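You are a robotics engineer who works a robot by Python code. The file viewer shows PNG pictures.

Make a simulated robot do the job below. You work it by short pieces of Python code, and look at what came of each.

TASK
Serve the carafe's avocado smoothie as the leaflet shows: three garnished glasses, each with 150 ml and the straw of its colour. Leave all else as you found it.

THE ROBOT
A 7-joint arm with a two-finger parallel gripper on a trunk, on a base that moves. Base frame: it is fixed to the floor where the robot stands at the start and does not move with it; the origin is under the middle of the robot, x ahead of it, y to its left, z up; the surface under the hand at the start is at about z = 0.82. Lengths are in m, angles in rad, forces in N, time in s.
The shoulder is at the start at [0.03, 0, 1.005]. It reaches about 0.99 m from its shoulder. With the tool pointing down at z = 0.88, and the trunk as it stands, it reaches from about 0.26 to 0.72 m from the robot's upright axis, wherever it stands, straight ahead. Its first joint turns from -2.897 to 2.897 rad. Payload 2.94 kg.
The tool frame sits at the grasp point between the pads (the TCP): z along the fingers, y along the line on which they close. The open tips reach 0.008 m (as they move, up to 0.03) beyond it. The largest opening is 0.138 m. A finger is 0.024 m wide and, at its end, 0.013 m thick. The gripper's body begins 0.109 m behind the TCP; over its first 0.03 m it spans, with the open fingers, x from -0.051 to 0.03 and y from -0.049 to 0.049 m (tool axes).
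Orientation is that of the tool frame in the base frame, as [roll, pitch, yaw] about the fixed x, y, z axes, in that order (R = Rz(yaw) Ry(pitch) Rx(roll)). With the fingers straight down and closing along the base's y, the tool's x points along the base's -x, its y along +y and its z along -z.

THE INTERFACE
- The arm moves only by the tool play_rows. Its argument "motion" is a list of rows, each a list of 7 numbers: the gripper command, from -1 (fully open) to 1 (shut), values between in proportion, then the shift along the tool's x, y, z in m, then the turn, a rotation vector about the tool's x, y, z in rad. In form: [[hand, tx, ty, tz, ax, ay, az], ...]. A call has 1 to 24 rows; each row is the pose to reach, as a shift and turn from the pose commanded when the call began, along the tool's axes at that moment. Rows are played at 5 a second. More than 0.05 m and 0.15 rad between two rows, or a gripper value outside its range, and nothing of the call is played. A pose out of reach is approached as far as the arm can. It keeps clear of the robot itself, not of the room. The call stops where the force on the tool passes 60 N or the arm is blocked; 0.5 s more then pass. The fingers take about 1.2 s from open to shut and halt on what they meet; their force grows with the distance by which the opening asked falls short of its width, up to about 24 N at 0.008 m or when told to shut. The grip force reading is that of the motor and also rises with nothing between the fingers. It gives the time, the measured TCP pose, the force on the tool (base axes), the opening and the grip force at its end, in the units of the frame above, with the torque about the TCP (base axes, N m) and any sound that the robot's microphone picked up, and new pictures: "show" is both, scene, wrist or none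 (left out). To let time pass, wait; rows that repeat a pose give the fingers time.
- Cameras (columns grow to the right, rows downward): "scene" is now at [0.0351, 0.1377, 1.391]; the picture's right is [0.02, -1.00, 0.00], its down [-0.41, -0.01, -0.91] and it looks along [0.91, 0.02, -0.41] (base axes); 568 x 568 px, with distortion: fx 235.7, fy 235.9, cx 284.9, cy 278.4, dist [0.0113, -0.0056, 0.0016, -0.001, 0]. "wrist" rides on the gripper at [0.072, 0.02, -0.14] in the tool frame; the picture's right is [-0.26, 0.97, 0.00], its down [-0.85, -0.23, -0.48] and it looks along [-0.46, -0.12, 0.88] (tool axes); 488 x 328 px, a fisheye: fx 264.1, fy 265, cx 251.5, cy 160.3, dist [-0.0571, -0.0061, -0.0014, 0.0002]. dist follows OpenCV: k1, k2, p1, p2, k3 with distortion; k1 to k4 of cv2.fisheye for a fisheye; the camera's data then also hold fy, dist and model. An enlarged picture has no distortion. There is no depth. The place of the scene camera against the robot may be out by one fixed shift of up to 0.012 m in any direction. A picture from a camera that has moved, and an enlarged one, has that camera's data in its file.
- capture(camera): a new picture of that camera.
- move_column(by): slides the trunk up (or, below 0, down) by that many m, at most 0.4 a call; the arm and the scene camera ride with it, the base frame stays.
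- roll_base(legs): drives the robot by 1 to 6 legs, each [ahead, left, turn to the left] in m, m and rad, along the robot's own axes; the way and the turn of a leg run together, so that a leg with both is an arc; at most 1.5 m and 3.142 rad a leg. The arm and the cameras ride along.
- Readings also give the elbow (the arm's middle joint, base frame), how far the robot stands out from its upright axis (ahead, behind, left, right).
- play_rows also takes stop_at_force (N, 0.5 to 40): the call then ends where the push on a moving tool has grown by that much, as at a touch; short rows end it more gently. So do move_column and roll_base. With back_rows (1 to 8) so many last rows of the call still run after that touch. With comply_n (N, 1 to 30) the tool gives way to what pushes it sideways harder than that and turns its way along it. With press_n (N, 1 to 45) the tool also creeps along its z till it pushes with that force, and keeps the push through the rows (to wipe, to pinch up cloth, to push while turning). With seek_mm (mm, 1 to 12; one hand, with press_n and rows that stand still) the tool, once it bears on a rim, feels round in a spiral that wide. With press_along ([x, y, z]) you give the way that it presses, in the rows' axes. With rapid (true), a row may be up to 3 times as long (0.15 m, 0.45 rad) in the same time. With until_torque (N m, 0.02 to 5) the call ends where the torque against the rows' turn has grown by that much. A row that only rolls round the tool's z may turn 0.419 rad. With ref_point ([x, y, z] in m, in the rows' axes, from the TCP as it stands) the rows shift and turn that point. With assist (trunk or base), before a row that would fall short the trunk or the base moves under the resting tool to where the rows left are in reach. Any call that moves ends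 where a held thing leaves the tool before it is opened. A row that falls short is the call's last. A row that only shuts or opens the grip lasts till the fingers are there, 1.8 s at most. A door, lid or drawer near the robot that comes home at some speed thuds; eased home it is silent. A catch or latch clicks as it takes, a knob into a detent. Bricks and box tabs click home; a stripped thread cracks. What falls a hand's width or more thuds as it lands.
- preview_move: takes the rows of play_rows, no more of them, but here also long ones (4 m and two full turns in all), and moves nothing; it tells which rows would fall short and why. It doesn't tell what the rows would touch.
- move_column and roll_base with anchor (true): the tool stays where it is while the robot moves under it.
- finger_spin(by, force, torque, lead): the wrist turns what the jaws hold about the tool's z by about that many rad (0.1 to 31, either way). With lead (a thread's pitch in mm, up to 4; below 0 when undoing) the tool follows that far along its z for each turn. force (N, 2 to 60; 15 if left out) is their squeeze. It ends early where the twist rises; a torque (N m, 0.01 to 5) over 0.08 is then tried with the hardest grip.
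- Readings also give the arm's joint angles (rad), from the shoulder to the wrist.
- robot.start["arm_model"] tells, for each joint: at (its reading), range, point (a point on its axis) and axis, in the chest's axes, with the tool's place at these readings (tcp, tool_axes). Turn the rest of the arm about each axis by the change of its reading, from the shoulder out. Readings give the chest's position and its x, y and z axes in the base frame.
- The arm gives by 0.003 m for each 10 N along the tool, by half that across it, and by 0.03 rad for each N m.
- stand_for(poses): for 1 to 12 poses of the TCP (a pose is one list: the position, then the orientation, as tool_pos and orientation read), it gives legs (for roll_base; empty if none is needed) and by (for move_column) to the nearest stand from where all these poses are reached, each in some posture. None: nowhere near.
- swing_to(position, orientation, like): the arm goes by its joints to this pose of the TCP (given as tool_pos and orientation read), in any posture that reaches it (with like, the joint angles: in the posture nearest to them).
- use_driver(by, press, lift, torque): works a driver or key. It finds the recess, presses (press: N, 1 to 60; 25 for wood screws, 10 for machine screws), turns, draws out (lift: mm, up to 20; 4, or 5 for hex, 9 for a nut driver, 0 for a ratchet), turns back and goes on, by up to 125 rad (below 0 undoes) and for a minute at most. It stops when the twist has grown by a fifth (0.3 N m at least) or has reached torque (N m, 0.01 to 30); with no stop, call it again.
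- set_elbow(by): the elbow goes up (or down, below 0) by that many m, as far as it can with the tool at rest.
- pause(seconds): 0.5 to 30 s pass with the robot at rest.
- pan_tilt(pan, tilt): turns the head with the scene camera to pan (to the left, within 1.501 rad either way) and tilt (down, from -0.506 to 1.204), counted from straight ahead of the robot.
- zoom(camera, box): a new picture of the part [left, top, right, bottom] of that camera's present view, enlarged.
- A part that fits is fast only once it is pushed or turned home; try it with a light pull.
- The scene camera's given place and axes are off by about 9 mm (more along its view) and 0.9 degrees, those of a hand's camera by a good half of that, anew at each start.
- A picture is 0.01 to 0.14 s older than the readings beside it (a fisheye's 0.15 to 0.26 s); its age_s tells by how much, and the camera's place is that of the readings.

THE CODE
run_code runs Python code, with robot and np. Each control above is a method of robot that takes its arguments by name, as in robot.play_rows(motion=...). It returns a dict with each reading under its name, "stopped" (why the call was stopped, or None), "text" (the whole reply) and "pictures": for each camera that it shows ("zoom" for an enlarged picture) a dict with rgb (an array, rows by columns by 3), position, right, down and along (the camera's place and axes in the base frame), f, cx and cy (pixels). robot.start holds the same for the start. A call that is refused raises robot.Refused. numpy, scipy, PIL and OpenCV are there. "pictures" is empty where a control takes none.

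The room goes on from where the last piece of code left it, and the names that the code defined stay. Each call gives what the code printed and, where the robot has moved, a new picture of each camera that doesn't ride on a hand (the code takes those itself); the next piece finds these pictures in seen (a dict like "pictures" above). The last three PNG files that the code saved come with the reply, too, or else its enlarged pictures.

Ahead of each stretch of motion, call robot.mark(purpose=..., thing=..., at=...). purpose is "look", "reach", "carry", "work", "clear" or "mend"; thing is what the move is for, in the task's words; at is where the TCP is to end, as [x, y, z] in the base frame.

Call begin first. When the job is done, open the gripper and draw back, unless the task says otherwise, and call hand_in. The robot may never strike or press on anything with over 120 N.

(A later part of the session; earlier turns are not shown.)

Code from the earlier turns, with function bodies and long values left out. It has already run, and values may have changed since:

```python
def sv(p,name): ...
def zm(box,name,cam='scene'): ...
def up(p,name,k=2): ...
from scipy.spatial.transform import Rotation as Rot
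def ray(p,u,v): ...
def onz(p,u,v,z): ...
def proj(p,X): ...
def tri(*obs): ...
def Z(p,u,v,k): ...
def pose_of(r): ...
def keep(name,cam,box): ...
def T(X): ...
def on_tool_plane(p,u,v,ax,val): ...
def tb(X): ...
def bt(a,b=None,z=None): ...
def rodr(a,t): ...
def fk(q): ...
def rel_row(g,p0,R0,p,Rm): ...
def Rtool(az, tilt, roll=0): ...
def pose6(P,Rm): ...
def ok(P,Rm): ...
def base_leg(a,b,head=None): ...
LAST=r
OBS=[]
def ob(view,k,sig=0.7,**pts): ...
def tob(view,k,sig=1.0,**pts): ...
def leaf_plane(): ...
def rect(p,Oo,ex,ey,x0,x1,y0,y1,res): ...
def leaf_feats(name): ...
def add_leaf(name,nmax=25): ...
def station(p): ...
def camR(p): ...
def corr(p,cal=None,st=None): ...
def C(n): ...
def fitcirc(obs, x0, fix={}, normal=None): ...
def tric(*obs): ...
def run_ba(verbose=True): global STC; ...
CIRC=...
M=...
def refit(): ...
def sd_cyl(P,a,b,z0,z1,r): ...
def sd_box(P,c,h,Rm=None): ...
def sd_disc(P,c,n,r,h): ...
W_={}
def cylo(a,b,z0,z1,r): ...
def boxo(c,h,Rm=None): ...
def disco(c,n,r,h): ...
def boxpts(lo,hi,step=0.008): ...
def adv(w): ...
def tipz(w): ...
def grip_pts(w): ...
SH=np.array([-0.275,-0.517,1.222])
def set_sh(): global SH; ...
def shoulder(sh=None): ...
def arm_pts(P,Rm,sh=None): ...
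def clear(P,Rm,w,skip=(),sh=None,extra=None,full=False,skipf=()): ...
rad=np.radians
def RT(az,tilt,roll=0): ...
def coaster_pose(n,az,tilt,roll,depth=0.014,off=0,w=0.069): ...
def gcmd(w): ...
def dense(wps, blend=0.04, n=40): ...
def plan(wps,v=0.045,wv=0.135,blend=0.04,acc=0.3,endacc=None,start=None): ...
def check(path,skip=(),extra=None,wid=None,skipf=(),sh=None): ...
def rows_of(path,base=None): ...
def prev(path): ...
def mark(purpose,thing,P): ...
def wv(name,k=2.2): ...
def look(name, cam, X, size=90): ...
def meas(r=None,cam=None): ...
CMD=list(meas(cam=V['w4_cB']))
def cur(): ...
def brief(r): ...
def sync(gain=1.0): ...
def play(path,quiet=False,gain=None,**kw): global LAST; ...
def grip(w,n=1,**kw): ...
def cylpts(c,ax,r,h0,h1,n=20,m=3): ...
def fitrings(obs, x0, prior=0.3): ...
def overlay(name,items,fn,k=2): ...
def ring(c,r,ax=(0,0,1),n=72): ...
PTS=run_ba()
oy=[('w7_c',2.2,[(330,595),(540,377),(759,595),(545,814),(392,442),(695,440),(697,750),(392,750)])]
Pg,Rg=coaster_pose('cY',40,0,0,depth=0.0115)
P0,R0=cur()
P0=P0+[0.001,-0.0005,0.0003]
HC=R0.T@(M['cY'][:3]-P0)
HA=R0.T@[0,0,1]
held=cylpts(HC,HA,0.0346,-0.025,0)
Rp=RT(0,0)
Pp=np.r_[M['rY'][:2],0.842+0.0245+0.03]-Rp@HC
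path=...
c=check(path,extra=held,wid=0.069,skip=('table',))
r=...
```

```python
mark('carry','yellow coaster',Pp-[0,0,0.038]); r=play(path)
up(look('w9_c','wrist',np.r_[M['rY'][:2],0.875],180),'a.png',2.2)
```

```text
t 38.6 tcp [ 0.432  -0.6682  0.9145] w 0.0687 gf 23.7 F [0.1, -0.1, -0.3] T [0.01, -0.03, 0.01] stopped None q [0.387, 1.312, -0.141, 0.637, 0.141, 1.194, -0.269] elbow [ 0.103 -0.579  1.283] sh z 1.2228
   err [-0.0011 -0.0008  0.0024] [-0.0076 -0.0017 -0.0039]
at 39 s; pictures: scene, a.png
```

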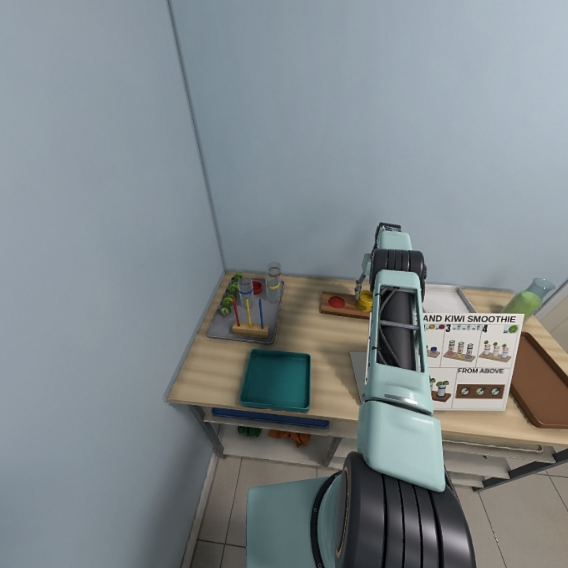

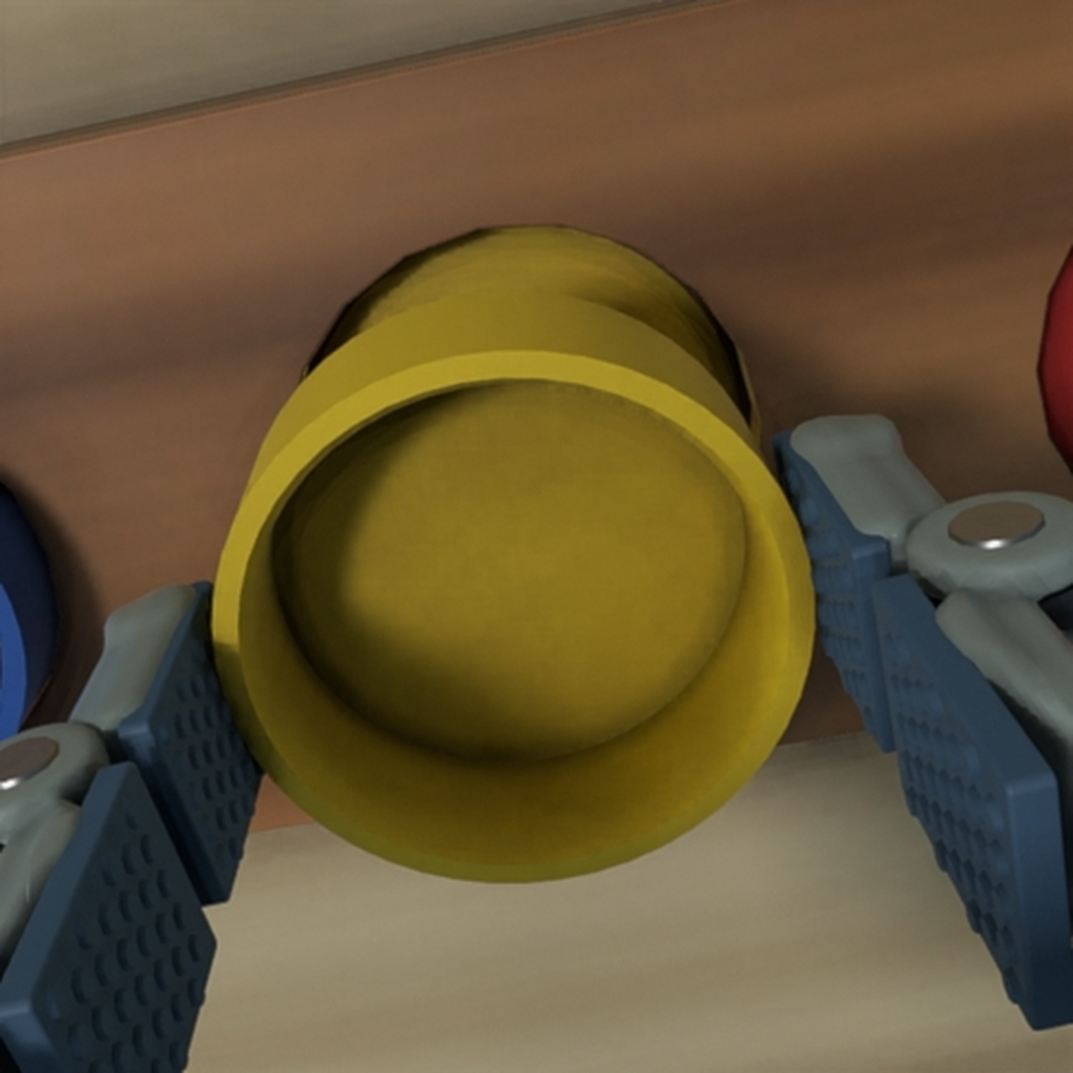

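```python
h,e=fitcirc([('w9_c',2.2,[(212,625),(515,350),(816,615),(510,883),(290,437),(735,432),(740,790),(290,797)])],[0.43,-0.667,0.9,0.0346],fix={3:0.0346}); print(h,e,'tool',meas()[0]+meas()[1]@HC)
rr=[('w9_c',2.2,[(479,229),(558,224),(405,257),(345,306),(304,376),(634,246),(697,290),(741,353),(762,430)])]
g,e=fitcirc(rr,M['rY'],fix={2:0.842}); print(g,e,fitcirc(rr,M['rY'],fix={3:0.0357}))
d=g[:3]-h[:3]; d[2]=0.842+0.0245+0.003-h[2]; print(d)
P0,R0=cur()
r=play(plan([(P0+d*[1,1,0.5],R0,0.058),(P0+d,R0,0.058)],v=0.02,endacc=0.2),gain=0)
up(look('w9_c2','wrist',np.r_[M['rY'][:2],0.86],170),'a.png',2.2)
```

```text
[ 0.4314 -0.6691  0.8998  0.0346] 7e-05 tool [ 0.4318 -0.6684  0.8989]
[ 0.4324 -0.6661  0.842   0.0356] 7e-05 (array([ 0.4326, -0.6661,  0.8415,  0.0357]), 7e-05)
[ 0.001   0.003  -0.0303]
t 40.1 tcp [ 0.4338 -0.6647  0.8831] w 0.0687 gf 23.4 F [0.0, 0.2, -0.3] T [0.02, 0.02, 0.03] stopped None q [0.384, 1.372, -0.14, 0.604, 0.141, 1.166, -0.26] elbow [ 0.108 -0.577  1.261] sh z 1.2228
   err [0.0001 0.0002 0.0006] [-0.0059 -0.0017 -0.0028]
at 40 s; pictures: scene, a.png
```

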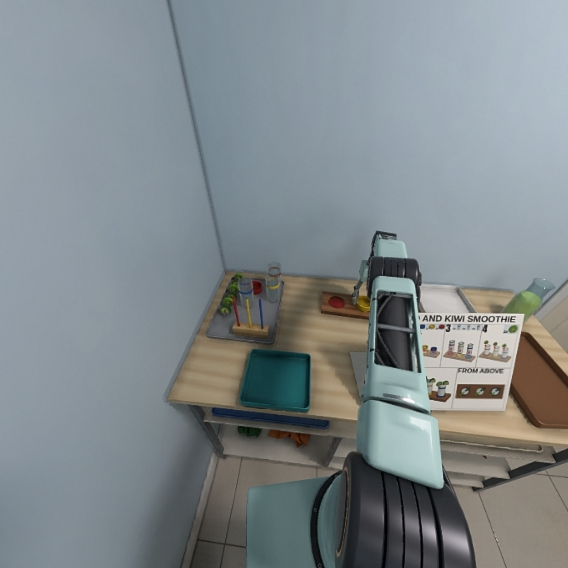

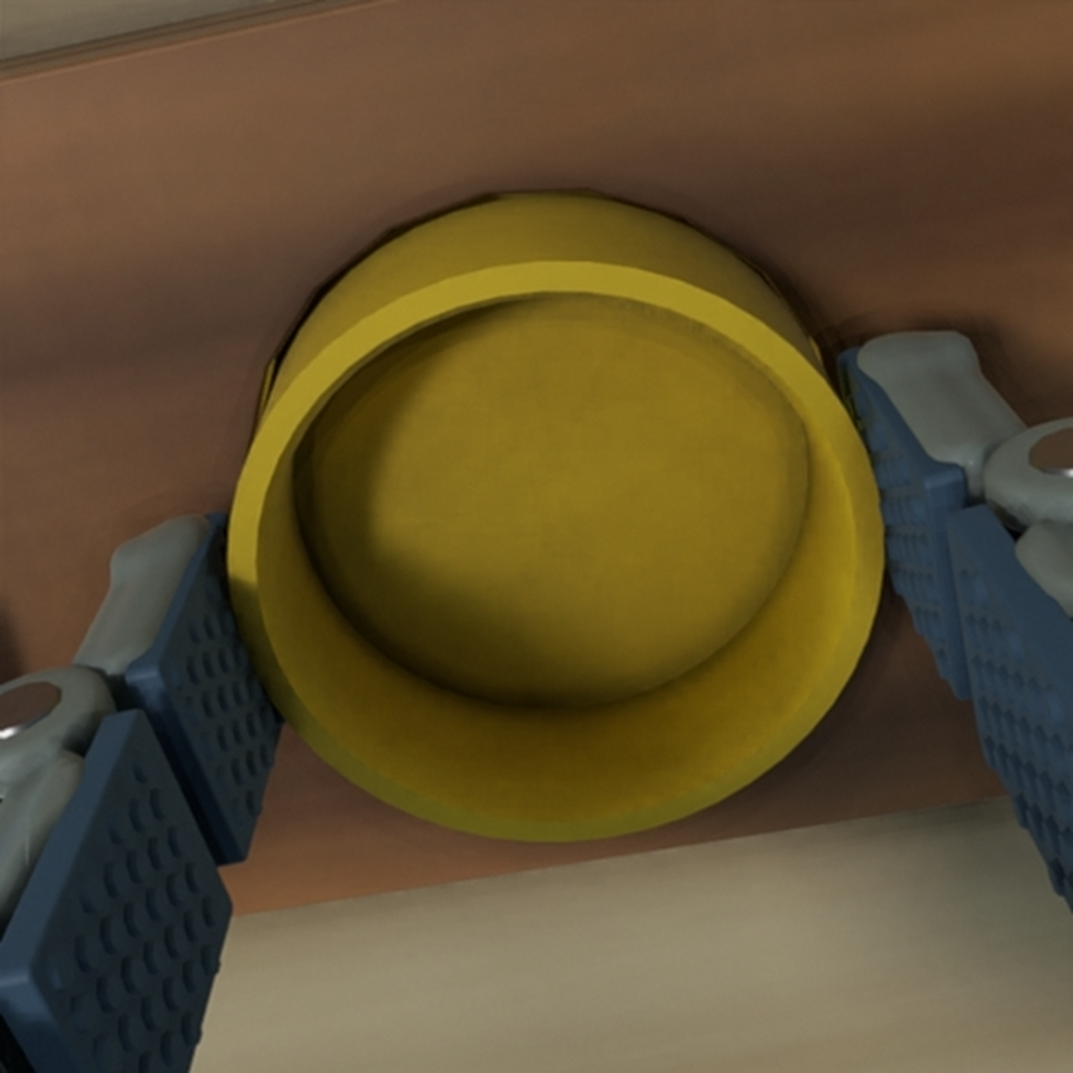

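```python
h,e=fitcirc([('w9_c2',2.2,[(227,560),(557,260),(884,545),(555,842),(315,355),(795,345),(800,745),(315,750)])],[0.43,-0.667,0.87,0.0346],fix={3:0.0346}); print(h,e)
g,e=fitcirc([('w9_c2',2.2,[(489,193),(587,188),(396,228),(320,288),(269,367),(684,214),(765,269),(820,345)])],M['rY'],fix={2:0.842}); print(g,e)
d=g[:3]-h[:3]; d[2]=0; print(d)
if np.linalg.norm(d)<0.0008: d*=0
P0,R0=cur()
r=play([(P0+d+[0,0,-0.003*i],R0,0.058) for i in range(1,7)],gain=0,stop_at_force=6)
print('went down',P0[2]-meas()[0][2], 'coaster top',meas()[0][2]-HC[2])
```

```text
[ 0.4329 -0.6649  0.8701  0.0346] 0.0001
[ 0.4345 -0.6656  0.842   0.0363] 8e-05
[ 0.0016 -0.0007  0.    ]
t 41.9 tcp [ 0.4355 -0.6648  0.8728] w 0.0687 gf 23.2 F [-0.6, -0.5, 0.5] T [0.02, 0.0, 0.02] stopped stopped in row 6: the force on the tool changed by as much as was asked; the commanded pose now lies on the row's line, as far along as the tool got q [0.389, 1.405, -0.136, 0.567, 0.143, 1.171, -0.26] elbow [ 0.11  -0.582  1.251] sh z 1.2227
  | stopped in row 6: the force on the tool changed by as much as was asked; the commanded pose now lies on the row's line, as far along as the tool got
   err [0.0002 0.0008 0.0083] [-0.0014 -0.0023 -0.0016]
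went down 0.00966819488054349 coaster top 0.8572822170535841
at 42 s; pictures: scene
```

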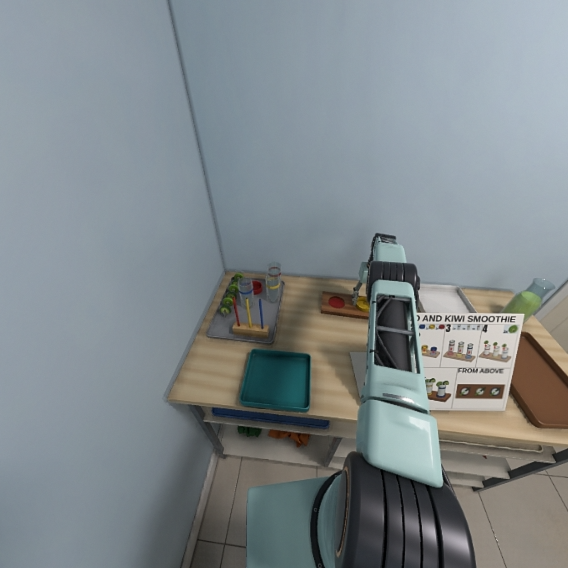

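```python
W_['cY']=cylo(0.434,-0.666,0.83,0.859,0.0346)
def pinch_pose(ph,az,tilt,sg,depth=0.012):
    e=np.array([np.cos(rad(ph)),np.sin(rad(ph)),0]); pin=np.array([M['cR'][0],M['cR'][1],0.850-depth])-0.0322*e
    z=RT(az,tilt)[:,2]; y=sg*(e-z*(e@z)); y/=np.linalg.norm(y); Rm=np.stack([np.cross(y,z),y,z],1)
    return pin+e*depth*0.5*np.tan(rad(tilt))-z*tipz(0.006),Rm
res=[]
for ph in (22,26,30,34,38):
    for az in (15,22,30,37):
        for tilt in (14,15,16,17,18):
            for sg in (1,-1):
                P,Rm=pinch_pose(ph,az,tilt,sg)
                d=arm_pts(P,Rm)[2]
                if not 0.700<d<0.7085: continue
                c,d=clear(P,Rm,0.016,skip=('cR','table')); res.append((c[0][0],ph,az,tilt,sg,d,c))
res.sort(reverse=True)
for x in res[:8]: print(x)
for x in [x for x in res if x[4]==1][:3]: print(x)
for tl in (13,14,15,16,17):
    P,Rm=pinch_pose(30,25,tl,1); print(tl,arm_pts(P,Rm)[2],end=' '); prev([(P+[0,0,0.2],Rm,0.016),(P,Rm,0.016)])
```

```text
(0.0053, 38, 15, 16, 1, 0.7084, [(0.0053, 'gY', 'body'), (0.0061, 'gB', 'body'), (0.0114, 'gY', 'finger')])
(0.0044, 38, 15, 17, 1, 0.7038, [(0.0044, 'gY', 'body'), (0.0053, 'gB', 'body'), (0.0115, 'gY', 'finger')])
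(0.0041, 34, 15, 16, 1, 0.7079, [(0.0041, 'gB', 'body'), (0.0048, 'gY', 'body'), (0.0107, 'gB', 'finger')])
(0.0038, 26, 37, 17, -1, 0.7047, [(0.0038, 'gB', 'body'), (0.0042, 'gY', 'body'), (0.011, 'gB', 'finger')])
(0.0034, 38, 22, 16, 1, 0.7075, [(0.0034, 'gY', 'body'), (0.0088, 'gY', 'finger'), (0.0092, 'gB', 'body')])
(0.0034, 30, 30, 16, -1, 0.7074, [(0.0034, 'gB', 'body'), (0.0055, 'gY', 'body'), (0.0139, 'gY', 'finger')])
(0.0033, 34, 22, 16, 1, 0.707, [(0.0033, 'gY', 'body'), (0.0072, 'gB', 'body'), (0.0127, 'gY', 'finger')])
(0.0032, 38, 22, 16, -1, 0.7075, [(0.0032, 'gB', 'body'), (0.0045, 'gY', 'body'), (0.0088, 'gY', 'finger')])
(0.0053, 38, 15, 16, 1, 0.7084, [(0.0053, 'gY', 'body'), (0.0061, 'gB', 'body'), (0.0114, 'gY', 'finger')])
(0.0044, 38, 15, 17, 1, 0.7038, [(0.0044, 'gY', 'body'), (0.0053, 'gB', 'body'), (0.0115, 'gY', 'finger')])
(0.0041, 34, 15, 16, 1, 0.7079, [(0.0041, 'gB', 'body'), (0.0048, 'gY', 'body'), (0.0107, 'gB', 'finger')])
13 0.720754780975298 would fall short: row 1, 2 (row 1: the arm is stretched; short by 0.02 m and 0.035 rad; the last pose is in reach with the trunk moved by -0.05 m; with assist the robot looks for a place from which the rows are in reach)
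14 0.7160479189273762 would fall short: row 1, 2 (row 1: the arm is stretched; short by 0.007 m and 0.017 rad; another posture of the arm reaches the last pose; with assist the robot looks for a place from which the rows are in reach)
15 0.7113806266054288 every row is in reach
16 0.7067552283989056 every row is in reach
17 0.7021740819627359 every row is in reach
at 42 s; pictures: scene
```

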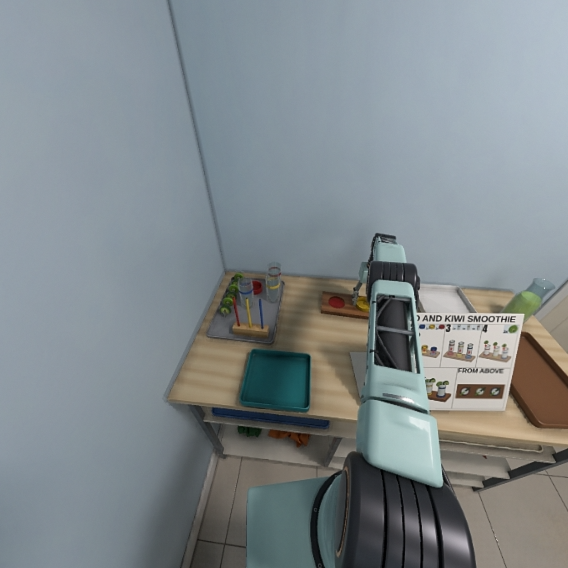

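```python
P0,R0=cur(); mark('clear','yellow coaster',P0+[0,0,0.06])
r=play([(P0+[0,0,0.001],R0,0.082),(P0+[0,0,0.002],R0,0.082),(P0+[0,0,0.003],R0,0.082)],gain=0,quiet=True); print(r['width'])
sh=SH-[0,0,0.07]
Pg,Rg=pinch_pose(34,18,15.3,1,depth=0.0105); print(clear(Pg,Rg,0.016,skip=('cR','table'),sh=sh,full=True))
pre=Pg+[-0.012,-0.006,0.135+0.07]
path=plan([(P0+[-0.005,0,0.06],R0,0.082),(np.array([0.43,-0.52,1.06]),RT(0,6,20),0.06),(pre+[0,-0.03,0.02],Rg,0.018),(pre,Rg,0.016)],blend=0.05); c=check(path,skip=('board','table','cY')); prev(path)
if c>0.015:
    mark('reach','red coaster',Pg); r=play(path,gain=0.6)
    z0=LAST['chest position'][2]; r=robot.move_column(by=-0.07); LAST=r; set_sh(); CMD[0][2]+=r['chest position'][2]-z0; sync(0.7); brief(r)
    up(wv('w10'),'a.png',2.3); up(look('w10_c','wrist',M['cR'][:3]+[-0.03,-0.02,0.03],200),'b.png',2.2)
```

```text
0.0819
([(0.0062, 'gY', 'body'), (0.0071, 'gB', 'body'), (0.0125, 'gB', 'finger'), (0.0142, 'gY', 'finger'), (0.0351, 'gR', 'body'), (0.0481, 'gR', 'finger')], 0.7039)
16 rows; reach 0.6988 clear [(0.0236, 'cB', 'finger', 0), (0.0829, 'gB', 'finger', 15), (0.0847, 'gY', 'finger', 15), (0.0898, 'leaf', 'arm', 0), (0.0995, 'gR', 'finger', 15)]
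every row is in reach
t 46.8 tcp [ 0.4532 -0.2127  1.0714] w 0.0163 gf 0.1 F [-0.4, -0.3, 0.3] T [0.02, -0.01, -0.01] stopped None q [-0.302, 1.107, -0.307, 0.642, 0.278, 1.148, 1.288] elbow [ 0.053 -0.356  1.352] sh z 1.2228
   err [-0.003  -0.0007  0.0035] [ 0.0034 -0.0023 -0.0008]
t 48.2 tcp [ 0.4535 -0.2129  1.0027] w 0.0163 gf 0.0 F [-0.3, -0.9, 0.7] T [0.03, -0.03, -0.02] stopped None q [-0.307, 1.11, -0.326, 0.639, 0.298, 1.15, 1.281] elbow [ 0.054 -0.352  1.287] sh z 1.1532
at 48 s; pictures: scene, a.png, b.png
```

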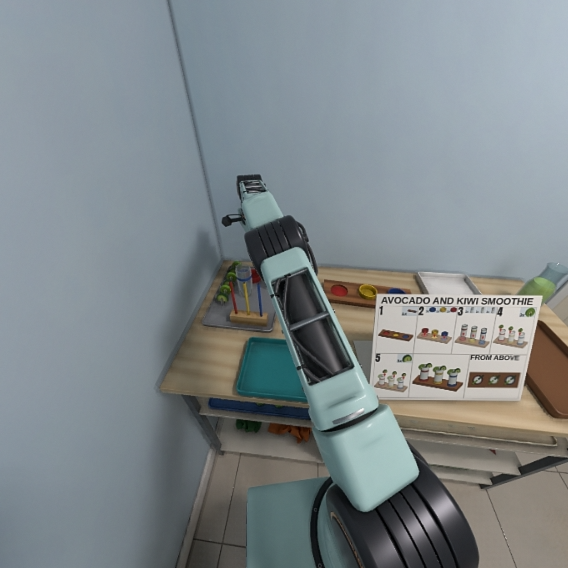

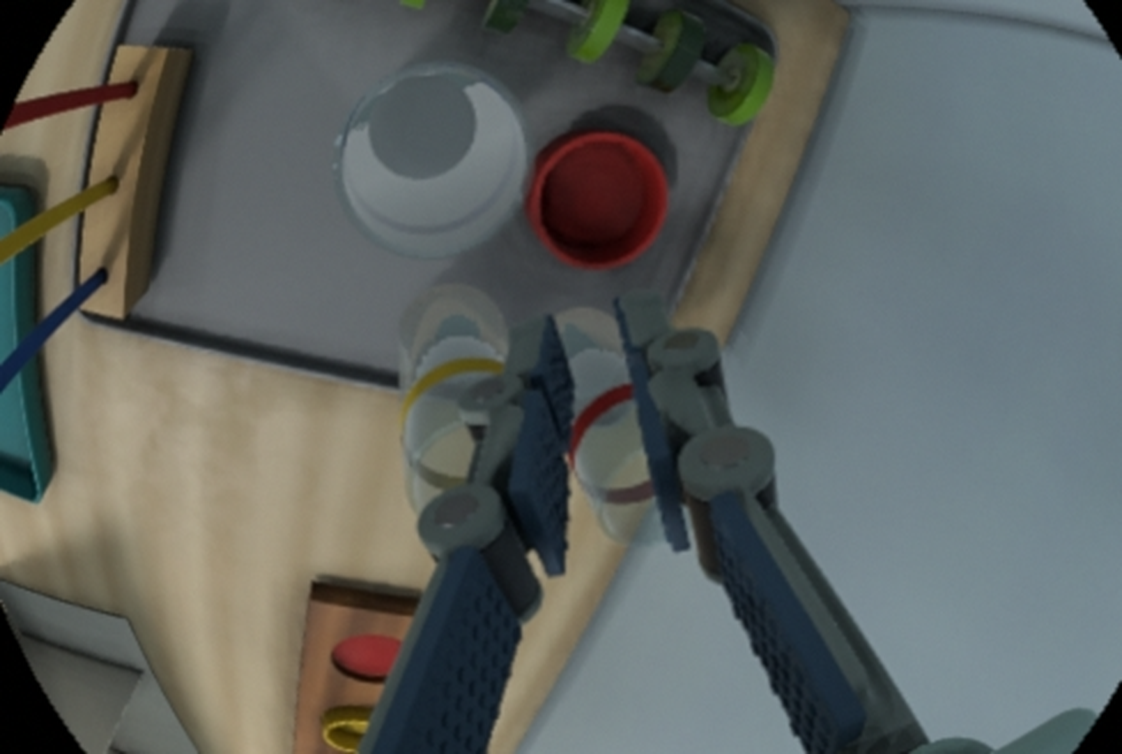

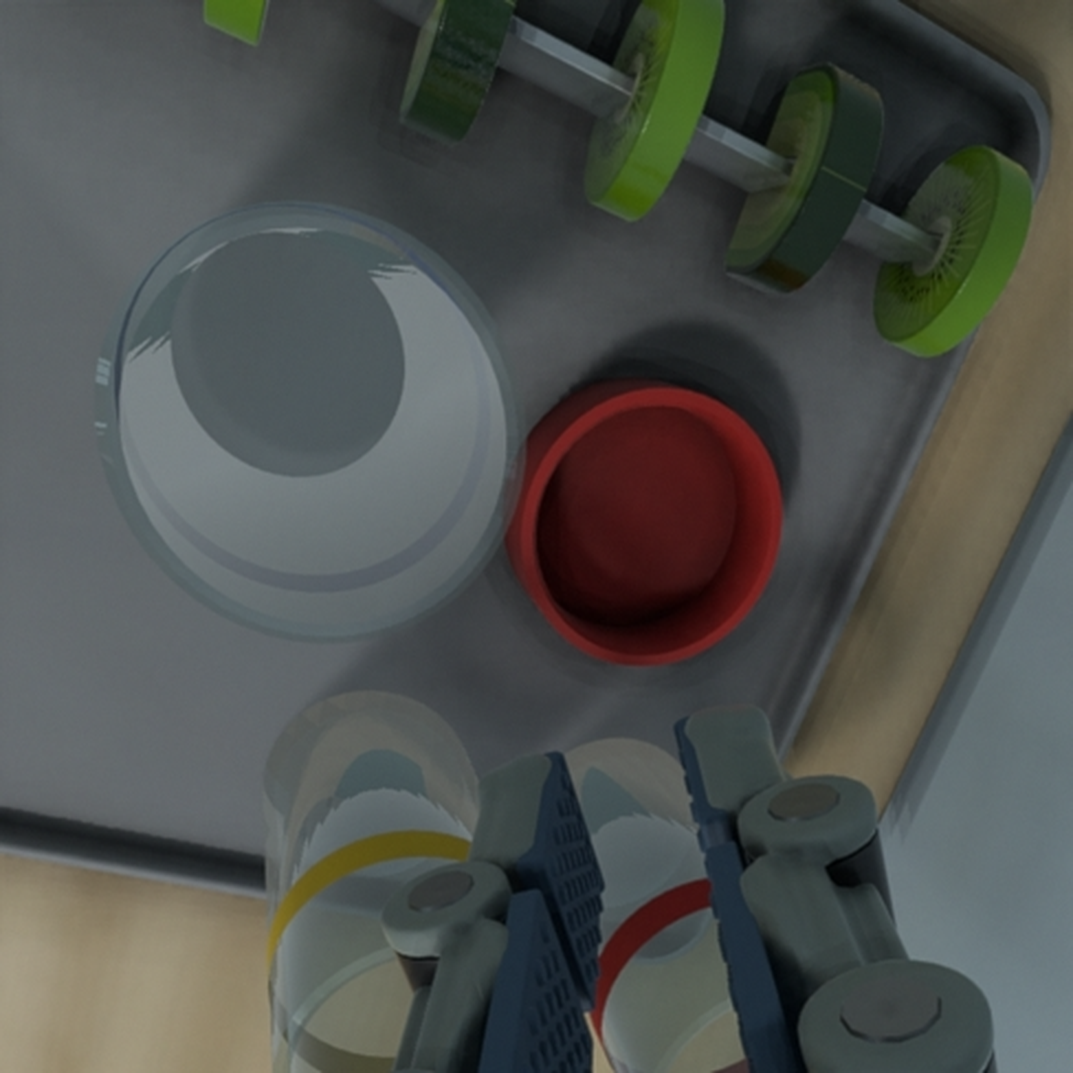

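```python
up(look('w10_g','wrist',M['gB'][:3],100),'a.png',2.2); up(keep('w10_sl','wrist',[200,0,345,70]),'b.png',2.2)
o=[('w10_c',2.2,[(522,530),(650,386),(783,520),(640,666),(560,425),(745,422),(735,625),(555,630)])]
CIRC['cR']+=o; print(fitcirc(CIRC['cR'],M['cR']),fitcirc(o,M['cR'],fix={2:0.850}))
```

```text
(array([ 0.4967, -0.1867,  0.8503,  0.0345]), 0.0009) (array([ 0.4959, -0.1863,  0.85  ,  0.0347]), 0.00047)
at 48 s; pictures: a.png, b.png
```

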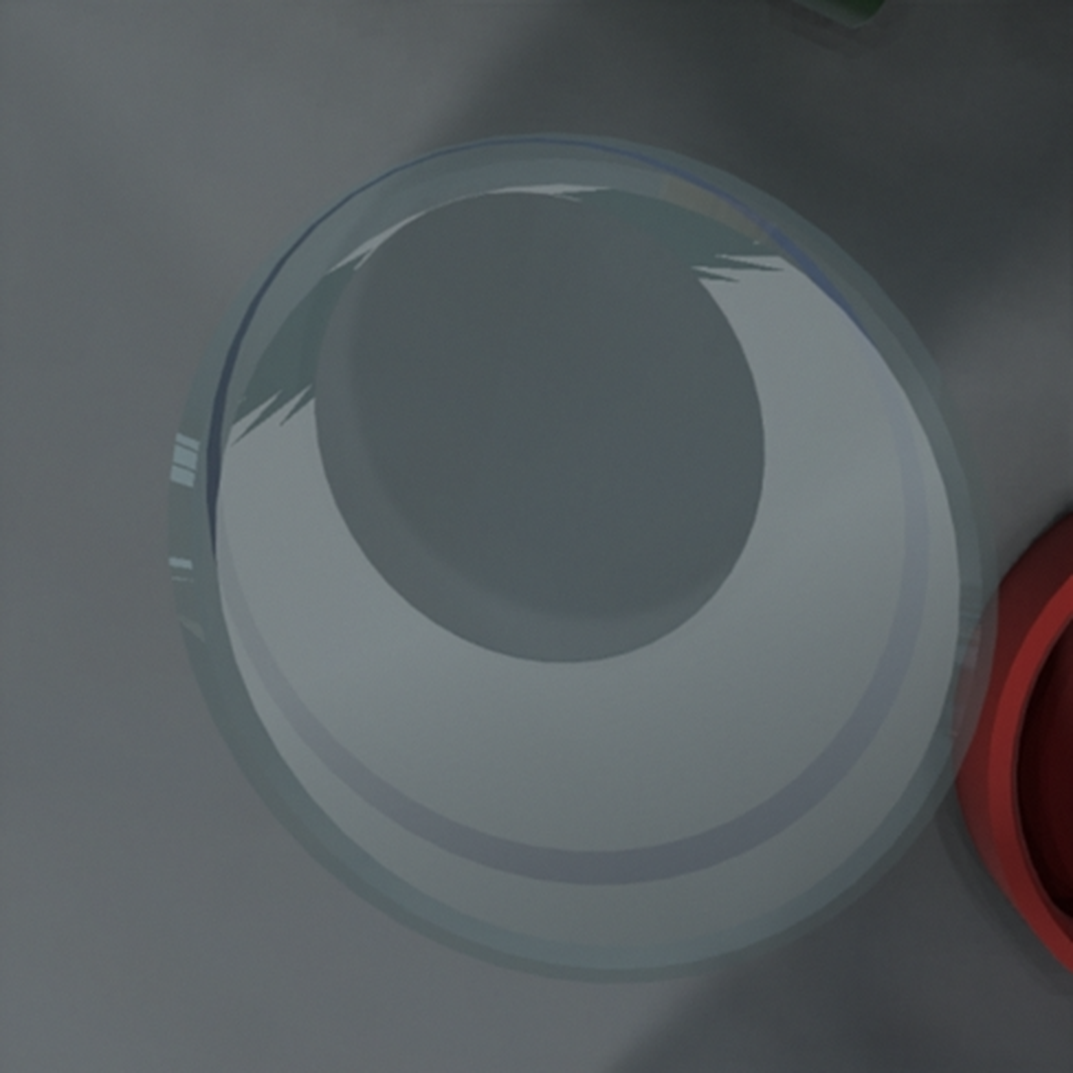

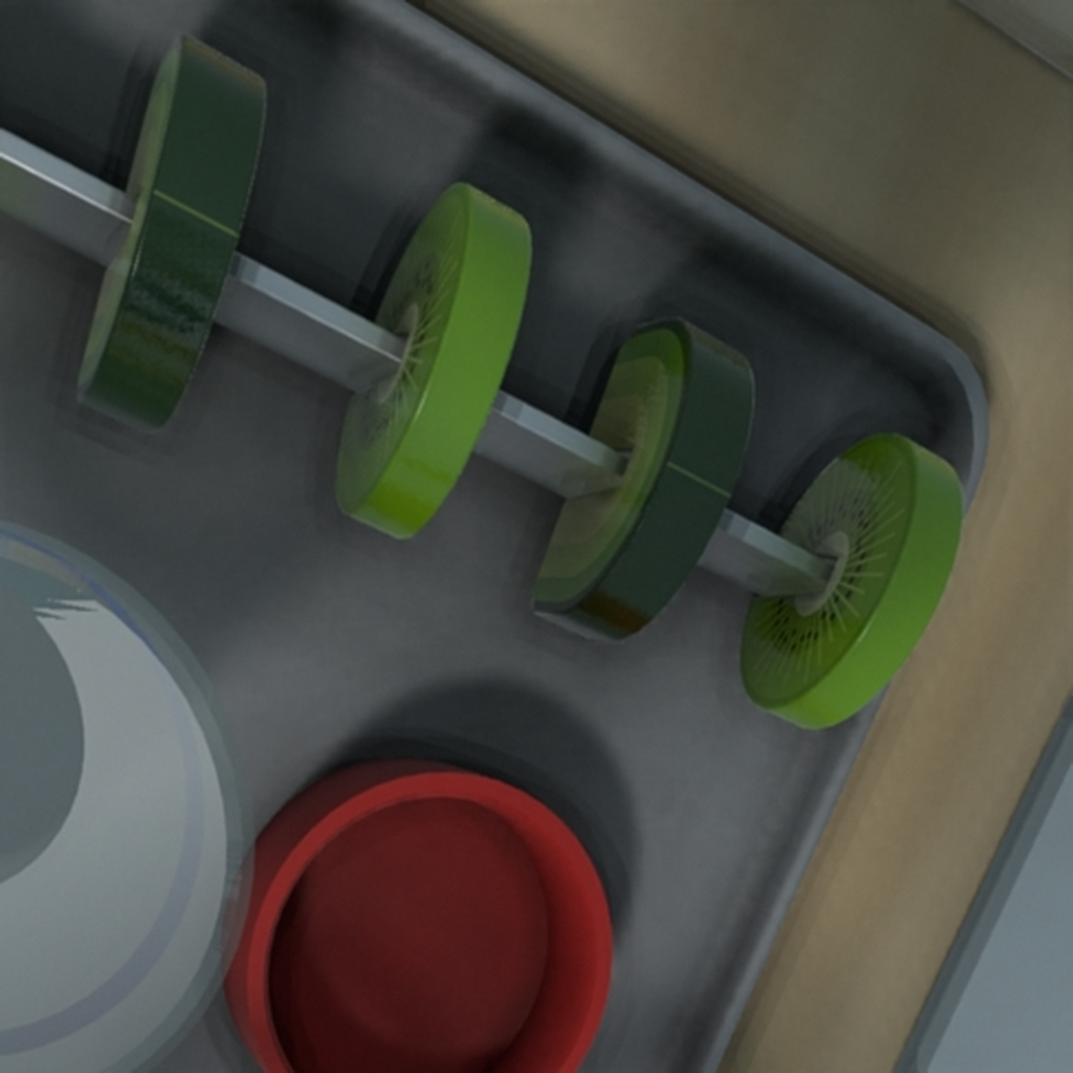

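```python
og=[('w10_g',2.2,[(167,515),(540,131),(1000,600),(620,984),(280,250),(880,285),(880,880),(300,850)])]
CIRC['gB']+=og; gb,e=fitcirc(CIRC['gB'],M['gB']); print('outer',gb,e,fitcirc(og,gb,fix={2:gb[2]}))
gi,e=fitcirc([('w10_g',2.2,[(218,570),(962,590),(870,335),(930,440),(940,720),(255,705),(610,948)])],gb,fix={2:gb[2]}); print('inner',gi,e)
fl=[('w10_g',2.2,[(315,400),(765,450),(565,662),(520,192),(700,280),(370,565),(710,595)])]
for z in (0.828,0.832,0.836,0.84): print('floor',fitcirc(fl,gb,fix={2:z}))
SLOT={'a1':[('w7_sl',2.2,772,121),('s2_tray',2,311,647)],'k1':[('w7_sl',2.2,670,316),('s2_tray',2,349,554)],'a2':[('w7_sl',2.2,584,488),('s2_tray',2,388,474),('w10_sl',2.2,133,212)],'k2':[('w7_sl',2.2,497,650),('s2_tray',2,422,389),('w10_sl',2.2,405,348)],'a3':[('w7_sl',2.2,425,793),('s2_tray',2,456,313),('w10_sl',2.2,627,462)],'k3':[('w7_sl',2.2,365,932),('s2_tray',2,484,242),('w10_sl',2.2,832,567)]}
for n,o in SLOT.items(): print(n,tric(*o))
print('a2 seam',tric(('w7_sl',2.2,572,538),('w10_sl',2.2,155,192)),tric(('w7_sl',2.2,546,583),('w10_sl',2.2,238,234)))
print('a3 seam',tric(('w7_sl',2.2,412,848),('w10_sl',2.2,668,464)),tric(('w7_sl',2.2,392,884),('w10_sl',2.2,729,495)))
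M['cR']=np.array([0.4962,-0.1864,0.850,0.0346]); M['gB']=gb
W_['gB']=cylo(gb[0],gb[1],0.82,gb[2],0.0288)
for tl in (13,13.5,14,14.5):
    for ph,az in [(34,18),(32,20),(34,20)]:
        Pg,Rg=pinch_pose(ph,az,tl,1,depth=0.011); print(tl,ph,az,clear(Pg,Rg,0.016,skip=('cR','table')))
```

```text
outer [ 0.4051 -0.1759  0.9554  0.0288] 0.00076 (array([ 0.4049, -0.1756,  0.9554,  0.0288]), 0.00014)
inner [ 0.405  -0.1754  0.9554  0.0259] 7e-05
floor (array([ 0.4045, -0.1756,  0.828 ,  0.0263]), 0.00015)
floor (array([ 0.4043, -0.1753,  0.832 ,  0.026 ]), 0.00015)
floor (array([ 0.4041, -0.175 ,  0.836 ,  0.0256]), 0.00015)
floor (array([ 0.4039, -0.1747,  0.84  ,  0.0252]), 0.00014)
a1 (array([ 0.338 , -0.0975,  0.8572]), [0.0001, 0.0001])
k1 (array([ 0.3775, -0.0992,  0.8593]), [0.0003, 0.0003])
a2 (array([ 0.4162, -0.1009,  0.8587]), [0.001, 0.0007, 0.0004])
k2 (array([ 0.4568, -0.1023,  0.86  ]), [0.0004, 0.0003, 0.0003])
a3 (array([ 0.495 , -0.1039,  0.8613]), [0.0002, 0.0009, 0.0007])
k3 (array([ 0.5361, -0.1038,  0.86  ]), [0.0011, 0.0007, 0.0006])
a2 seam (array([ 0.4164, -0.101 ,  0.8756]), [0.0004, 0.0004]) (array([ 0.4277, -0.1014,  0.8751]), [0.0, 0.0])
a3 seam (array([ 0.4953, -0.1037,  0.8759]), [0.0005, 0.0005]) (array([ 0.5066, -0.104 ,  0.8749]), [0.0003, 0.0003])
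13 34 18 ([(0.0078, 'gY', 'body'), (0.0089, 'gB', 'body'), (0.0122, 'gB', 'finger')], 0.7125)
13 32 20 ([(0.0073, 'gY', 'body'), (0.0086, 'gB', 'body'), (0.0113, 'gB', 'finger')], 0.7121)
13 34 20 ([(0.0074, 'gY', 'body'), (0.0096, 'gB', 'body'), (0.0131, 'gB', 'finger')], 0.7123)
13.5 34 18 ([(0.0073, 'gY', 'body'), (0.0086, 'gB', 'body'), (0.0121, 'gB', 'finger')], 0.7101)
13.5 32 20 ([(0.0069, 'gY', 'body'), (0.0082, 'gB', 'body'), (0.0112, 'gB', 'finger')], 0.7097)
13.5 34 20 ([(0.007, 'gY', 'body'), (0.0093, 'gB', 'body'), (0.013, 'gB', 'finger')], 0.7099)
14 34 18 ([(0.0069, 'gY', 'body'), (0.0083, 'gB', 'body'), (0.0119, 'gB', 'finger')], 0.7076)
14 32 20 ([(0.0066, 'gY', 'body'), (0.0079, 'gB', 'body'), (0.0111, 'gB', 'finger')], 0.7073)
14 34 20 ([(0.0065, 'gY', 'body'), (0.0091, 'gB', 'body'), (0.0129, 'gB', 'finger')], 0.7074)
14.5 34 18 ([(0.0065, 'gY', 'body'), (0.008, 'gB', 'body'), (0.0118, 'gB', 'finger')], 0.7052)
14.5 32 20 ([(0.0062, 'gY', 'body'), (0.0076, 'gB', 'body'), (0.011, 'gB', 'finger')], 0.7048)
14.5 34 20 ([(0.0061, 'gY', 'body'), (0.0087, 'gB', 'body'), (0.0127, 'gB', 'finger')], 0.705)
at 48 s; pictures: none, as the robot has not moved
```

```python
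Pg,Rg=pinch_pose(34,19,14.5,1,depth=0.011)
path=plan([(Pg+[-0.002,-0.001,0.06],Rg,0.016),(Pg+[0,0,0.02],Rg,0.016)],v=0.03,endacc=0.2); check(path,skip=('cR',)); prev(path+[(Pg,Rg,0.016)])
r=play(path,gain=0.6)
p=look('w11_c','wrist',M['cR'][:3]+[-0.015,-0.01,0.0],170)
overlay('w11_c',[(ring(M['cR'],0.0346),(255,255,0))],'a.png',2); up(look('s11','scene',M['gB'][:3]+[0.02,-0.03,0],60),'b.png',1.6)
```

```text
8 rows; reach 0.7046 clear [(0.0124, 'gB', 'finger', 5), (0.0148, 'gY', 'finger', 3), (0.026, 'gB', 'body', 7), (0.0506, 'gR', 'finger', 2)]
every row is in reach
t 50.1 tcp [ 0.4642 -0.2057  0.8828] w 0.0163 gf 0.0 F [0.2, 0.0, -0.3] T [0.0, 0.04, 0.03] stopped None q [-0.283, 1.34, -0.304, 0.508, 0.305, 1.063, 1.302] elbow [ 0.078 -0.352  1.204] sh z 1.1532
   err [-0.0008 -0.0001  0.0004] [ 0.0007 -0.0004  0.0041]
at 50 s; pictures: scene, a.png, b.png
```

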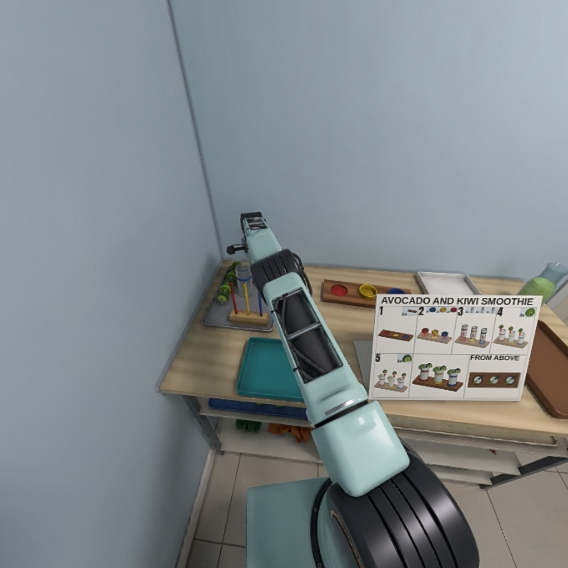

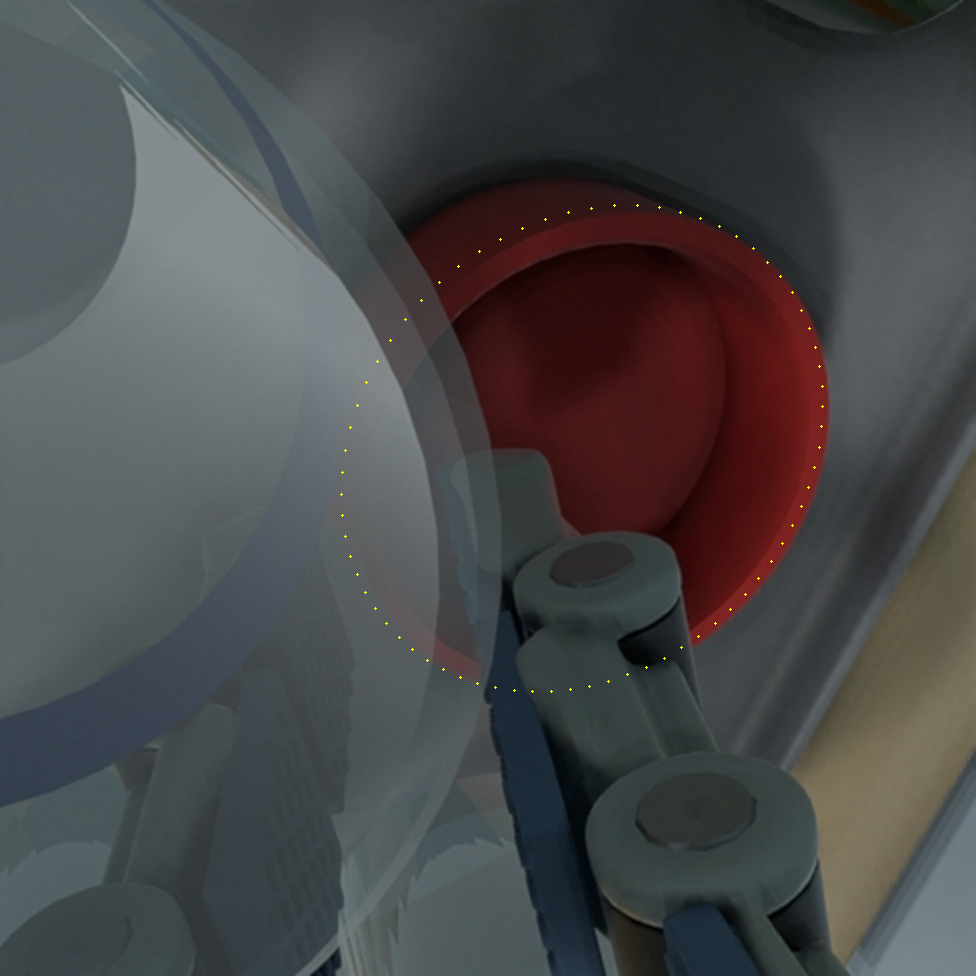

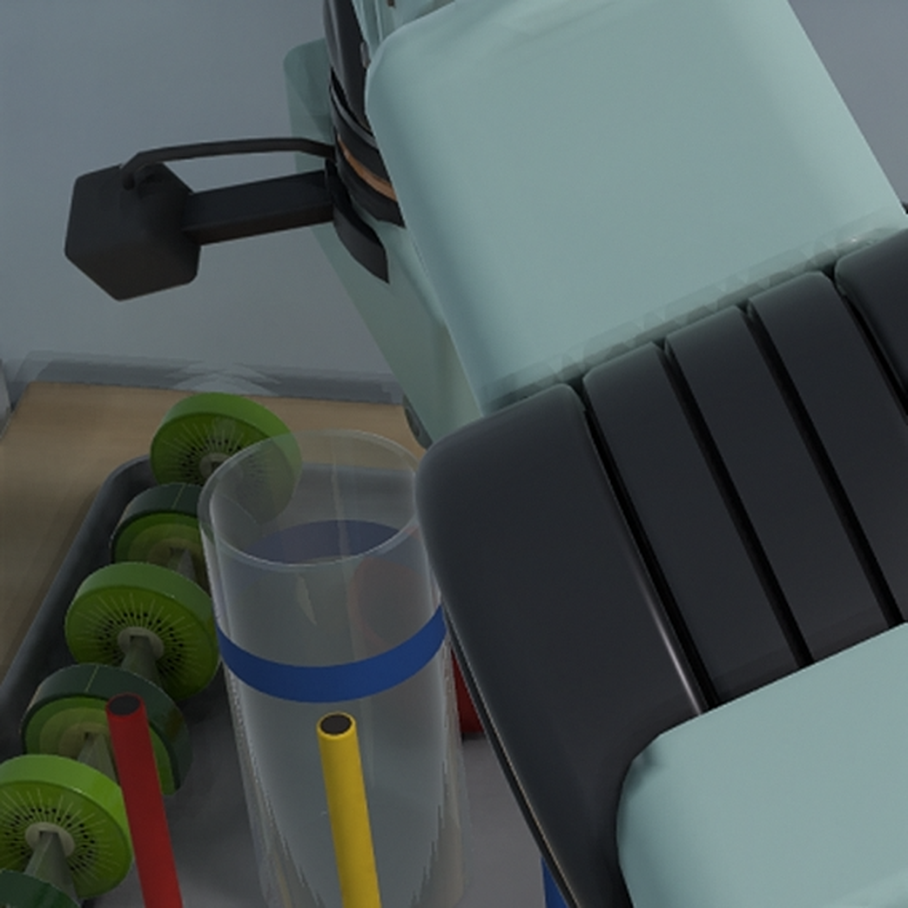

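```python
Pg=Pg+[0.0008,-0.0004,0]
r=play([(Pg+[0,0,0.02-0.004*i],Rg,0.016) for i in range(1,6)],stop_at_force=3,gain=0)
if not r['stopped']:
    r=play([(Pg,Rg,0.008),(Pg,Rg,0.0),(Pg,Rg,0.0),(Pg,Rg,0.0)],gain=0)
p=look('w12_c','wrist',M['cR'][:3]+[-0.015,-0.01,0.0],190); up(p,'a.png',2)
```

```text
t 51.4 tcp [ 0.4659 -0.2052  0.8627] w 0.0163 gf 0.0 F [0.5, -0.7, -0.1] T [0.02, 0.0, 0.02] stopped None q [-0.278, 1.384, -0.3, 0.478, 0.307, 1.049, 1.304] elbow [ 0.079 -0.352  1.189] sh z 1.1532
   err [0.0002 0.0008 0.0003] [0.0013 0.0004 0.0048]
t 52.8 tcp [ 0.466  -0.2051  0.8626] w 0.0061 gf 23.9 F [0.3, 0.0, -0.1] T [0.05, 0.04, 0.03] stopped None q [-0.278, 1.384, -0.3, 0.478, 0.307, 1.049, 1.306] elbow [ 0.079 -0.352  1.189] sh z 1.1532
  | mean force: [-0.14, -0.08, -0.34]
   err [0.0002 0.0009 0.0001] [0.0008 0.0015 0.004 ]
at 53 s; pictures: scene, a.png
```

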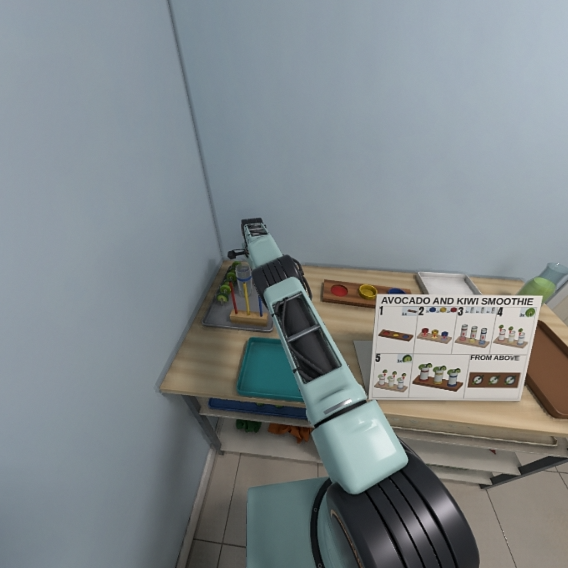

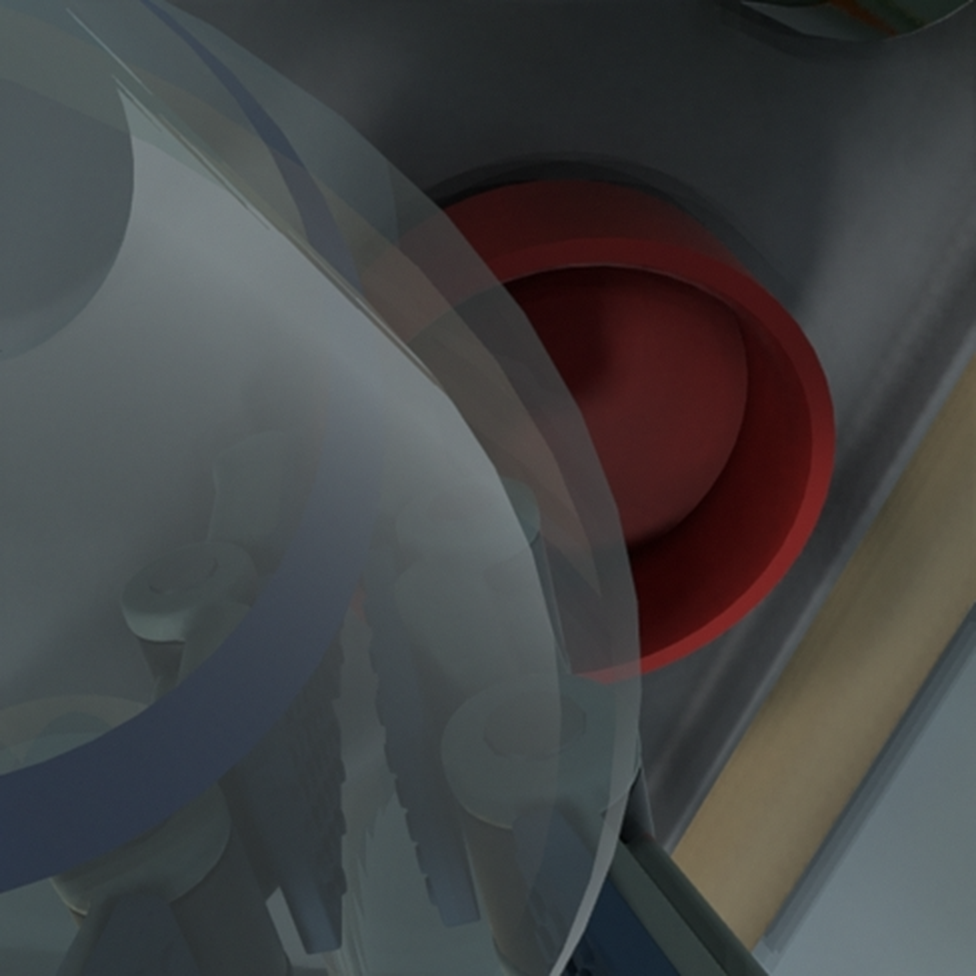

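```python
P0,R0=cur()
HA=R0.T@[0,0,1]; HA[1]=0; HA/=np.linalg.norm(HA); HC=np.array([0,0.0315,tipz(0.006)-0.011]); held=cylpts(HC,HA,0.0346,-0.025,0)
def level(R0,HA,yaw=0):
    a=R0@HA; v=np.cross(a,[0,0,1]); s=np.linalg.norm(v)
    Rl=(Rot.from_rotvec(v/s*np.arcsin(min(s,1))).as_matrix() if s>1e-9 else np.eye(3))@R0
    return Rot.from_euler('z',yaw,degrees=True).as_matrix()@Rl
Rp=level(R0,HA,-10); Pp=np.r_[M['rR'][:2],0.842+0.0245+0.035]-Rp@HC
del W_['cR']
path=plan([(P0+[-0.002,0,0.19],R0,0),(np.array([0.43,-0.40,1.05]),level(R0,HA,-5),0),(Pp+[0,0.0,0.09],Rp,0),(Pp,Rp,0)],blend=0.05,endacc=0.2)
c=check(path,extra=held,wid=0.006,skip=('table',)); print(clear(Pp-[0,0,0.043],Rp,0.016,skip=('board','table'))); prev(path)
if c>0.007:
    mark('carry','red coaster',Pp-[0,0,0.043]); r=play(path)
    up(look('w13_c','wrist',np.r_[M['rR'][:2],0.88],190),'a.png',2.2); up(look('s13','scene',np.r_[M['rR'][:2],0.88],50),'b.png',1.6)
```

```text
18 rows; reach 0.716 clear [(0.0127, 'gB', 'finger', 0), (0.0151, 'gY', 'body', 0), (0.0161, 'gB', 'body', 0), (0.0163, 'gY', 'finger', 1), (0.026, 'gB', 'held', 3)]
([(0.0492, 'cY', 'finger'), (0.1046, 'leaf', 'arm'), (0.1283, 'leafpost', 'arm')], 0.6512)
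would fall short: row 6 (row 6: the arm is stretched; short by 0.019 m and 0.017 rad; another posture of the arm reaches the last pose; with assist the robot looks for a place from which the rows are in reach)
t 54.7 tcp [ 0.4586 -0.2191  1.0304] w 0.0061 gf 23.6 F [0.7, 0.3, -0.9] T [0.02, 0.02, -0.01] stopped None q [-0.225, 1.267, -0.279, 0.215, 0.251, 1.435, 1.344] elbow [ 0.079 -0.374  1.229] sh z 1.1519
  | out of reach, approached as far as the arm can: row 6 (row 6: the arm is stretched; short by 0.019 m and 0.017 rad)
   err [0.0462 0.3493 0.1157] [ 0.1106 -0.1932  0.168 ]
at 55 s; pictures: scene, a.png, b.png
```

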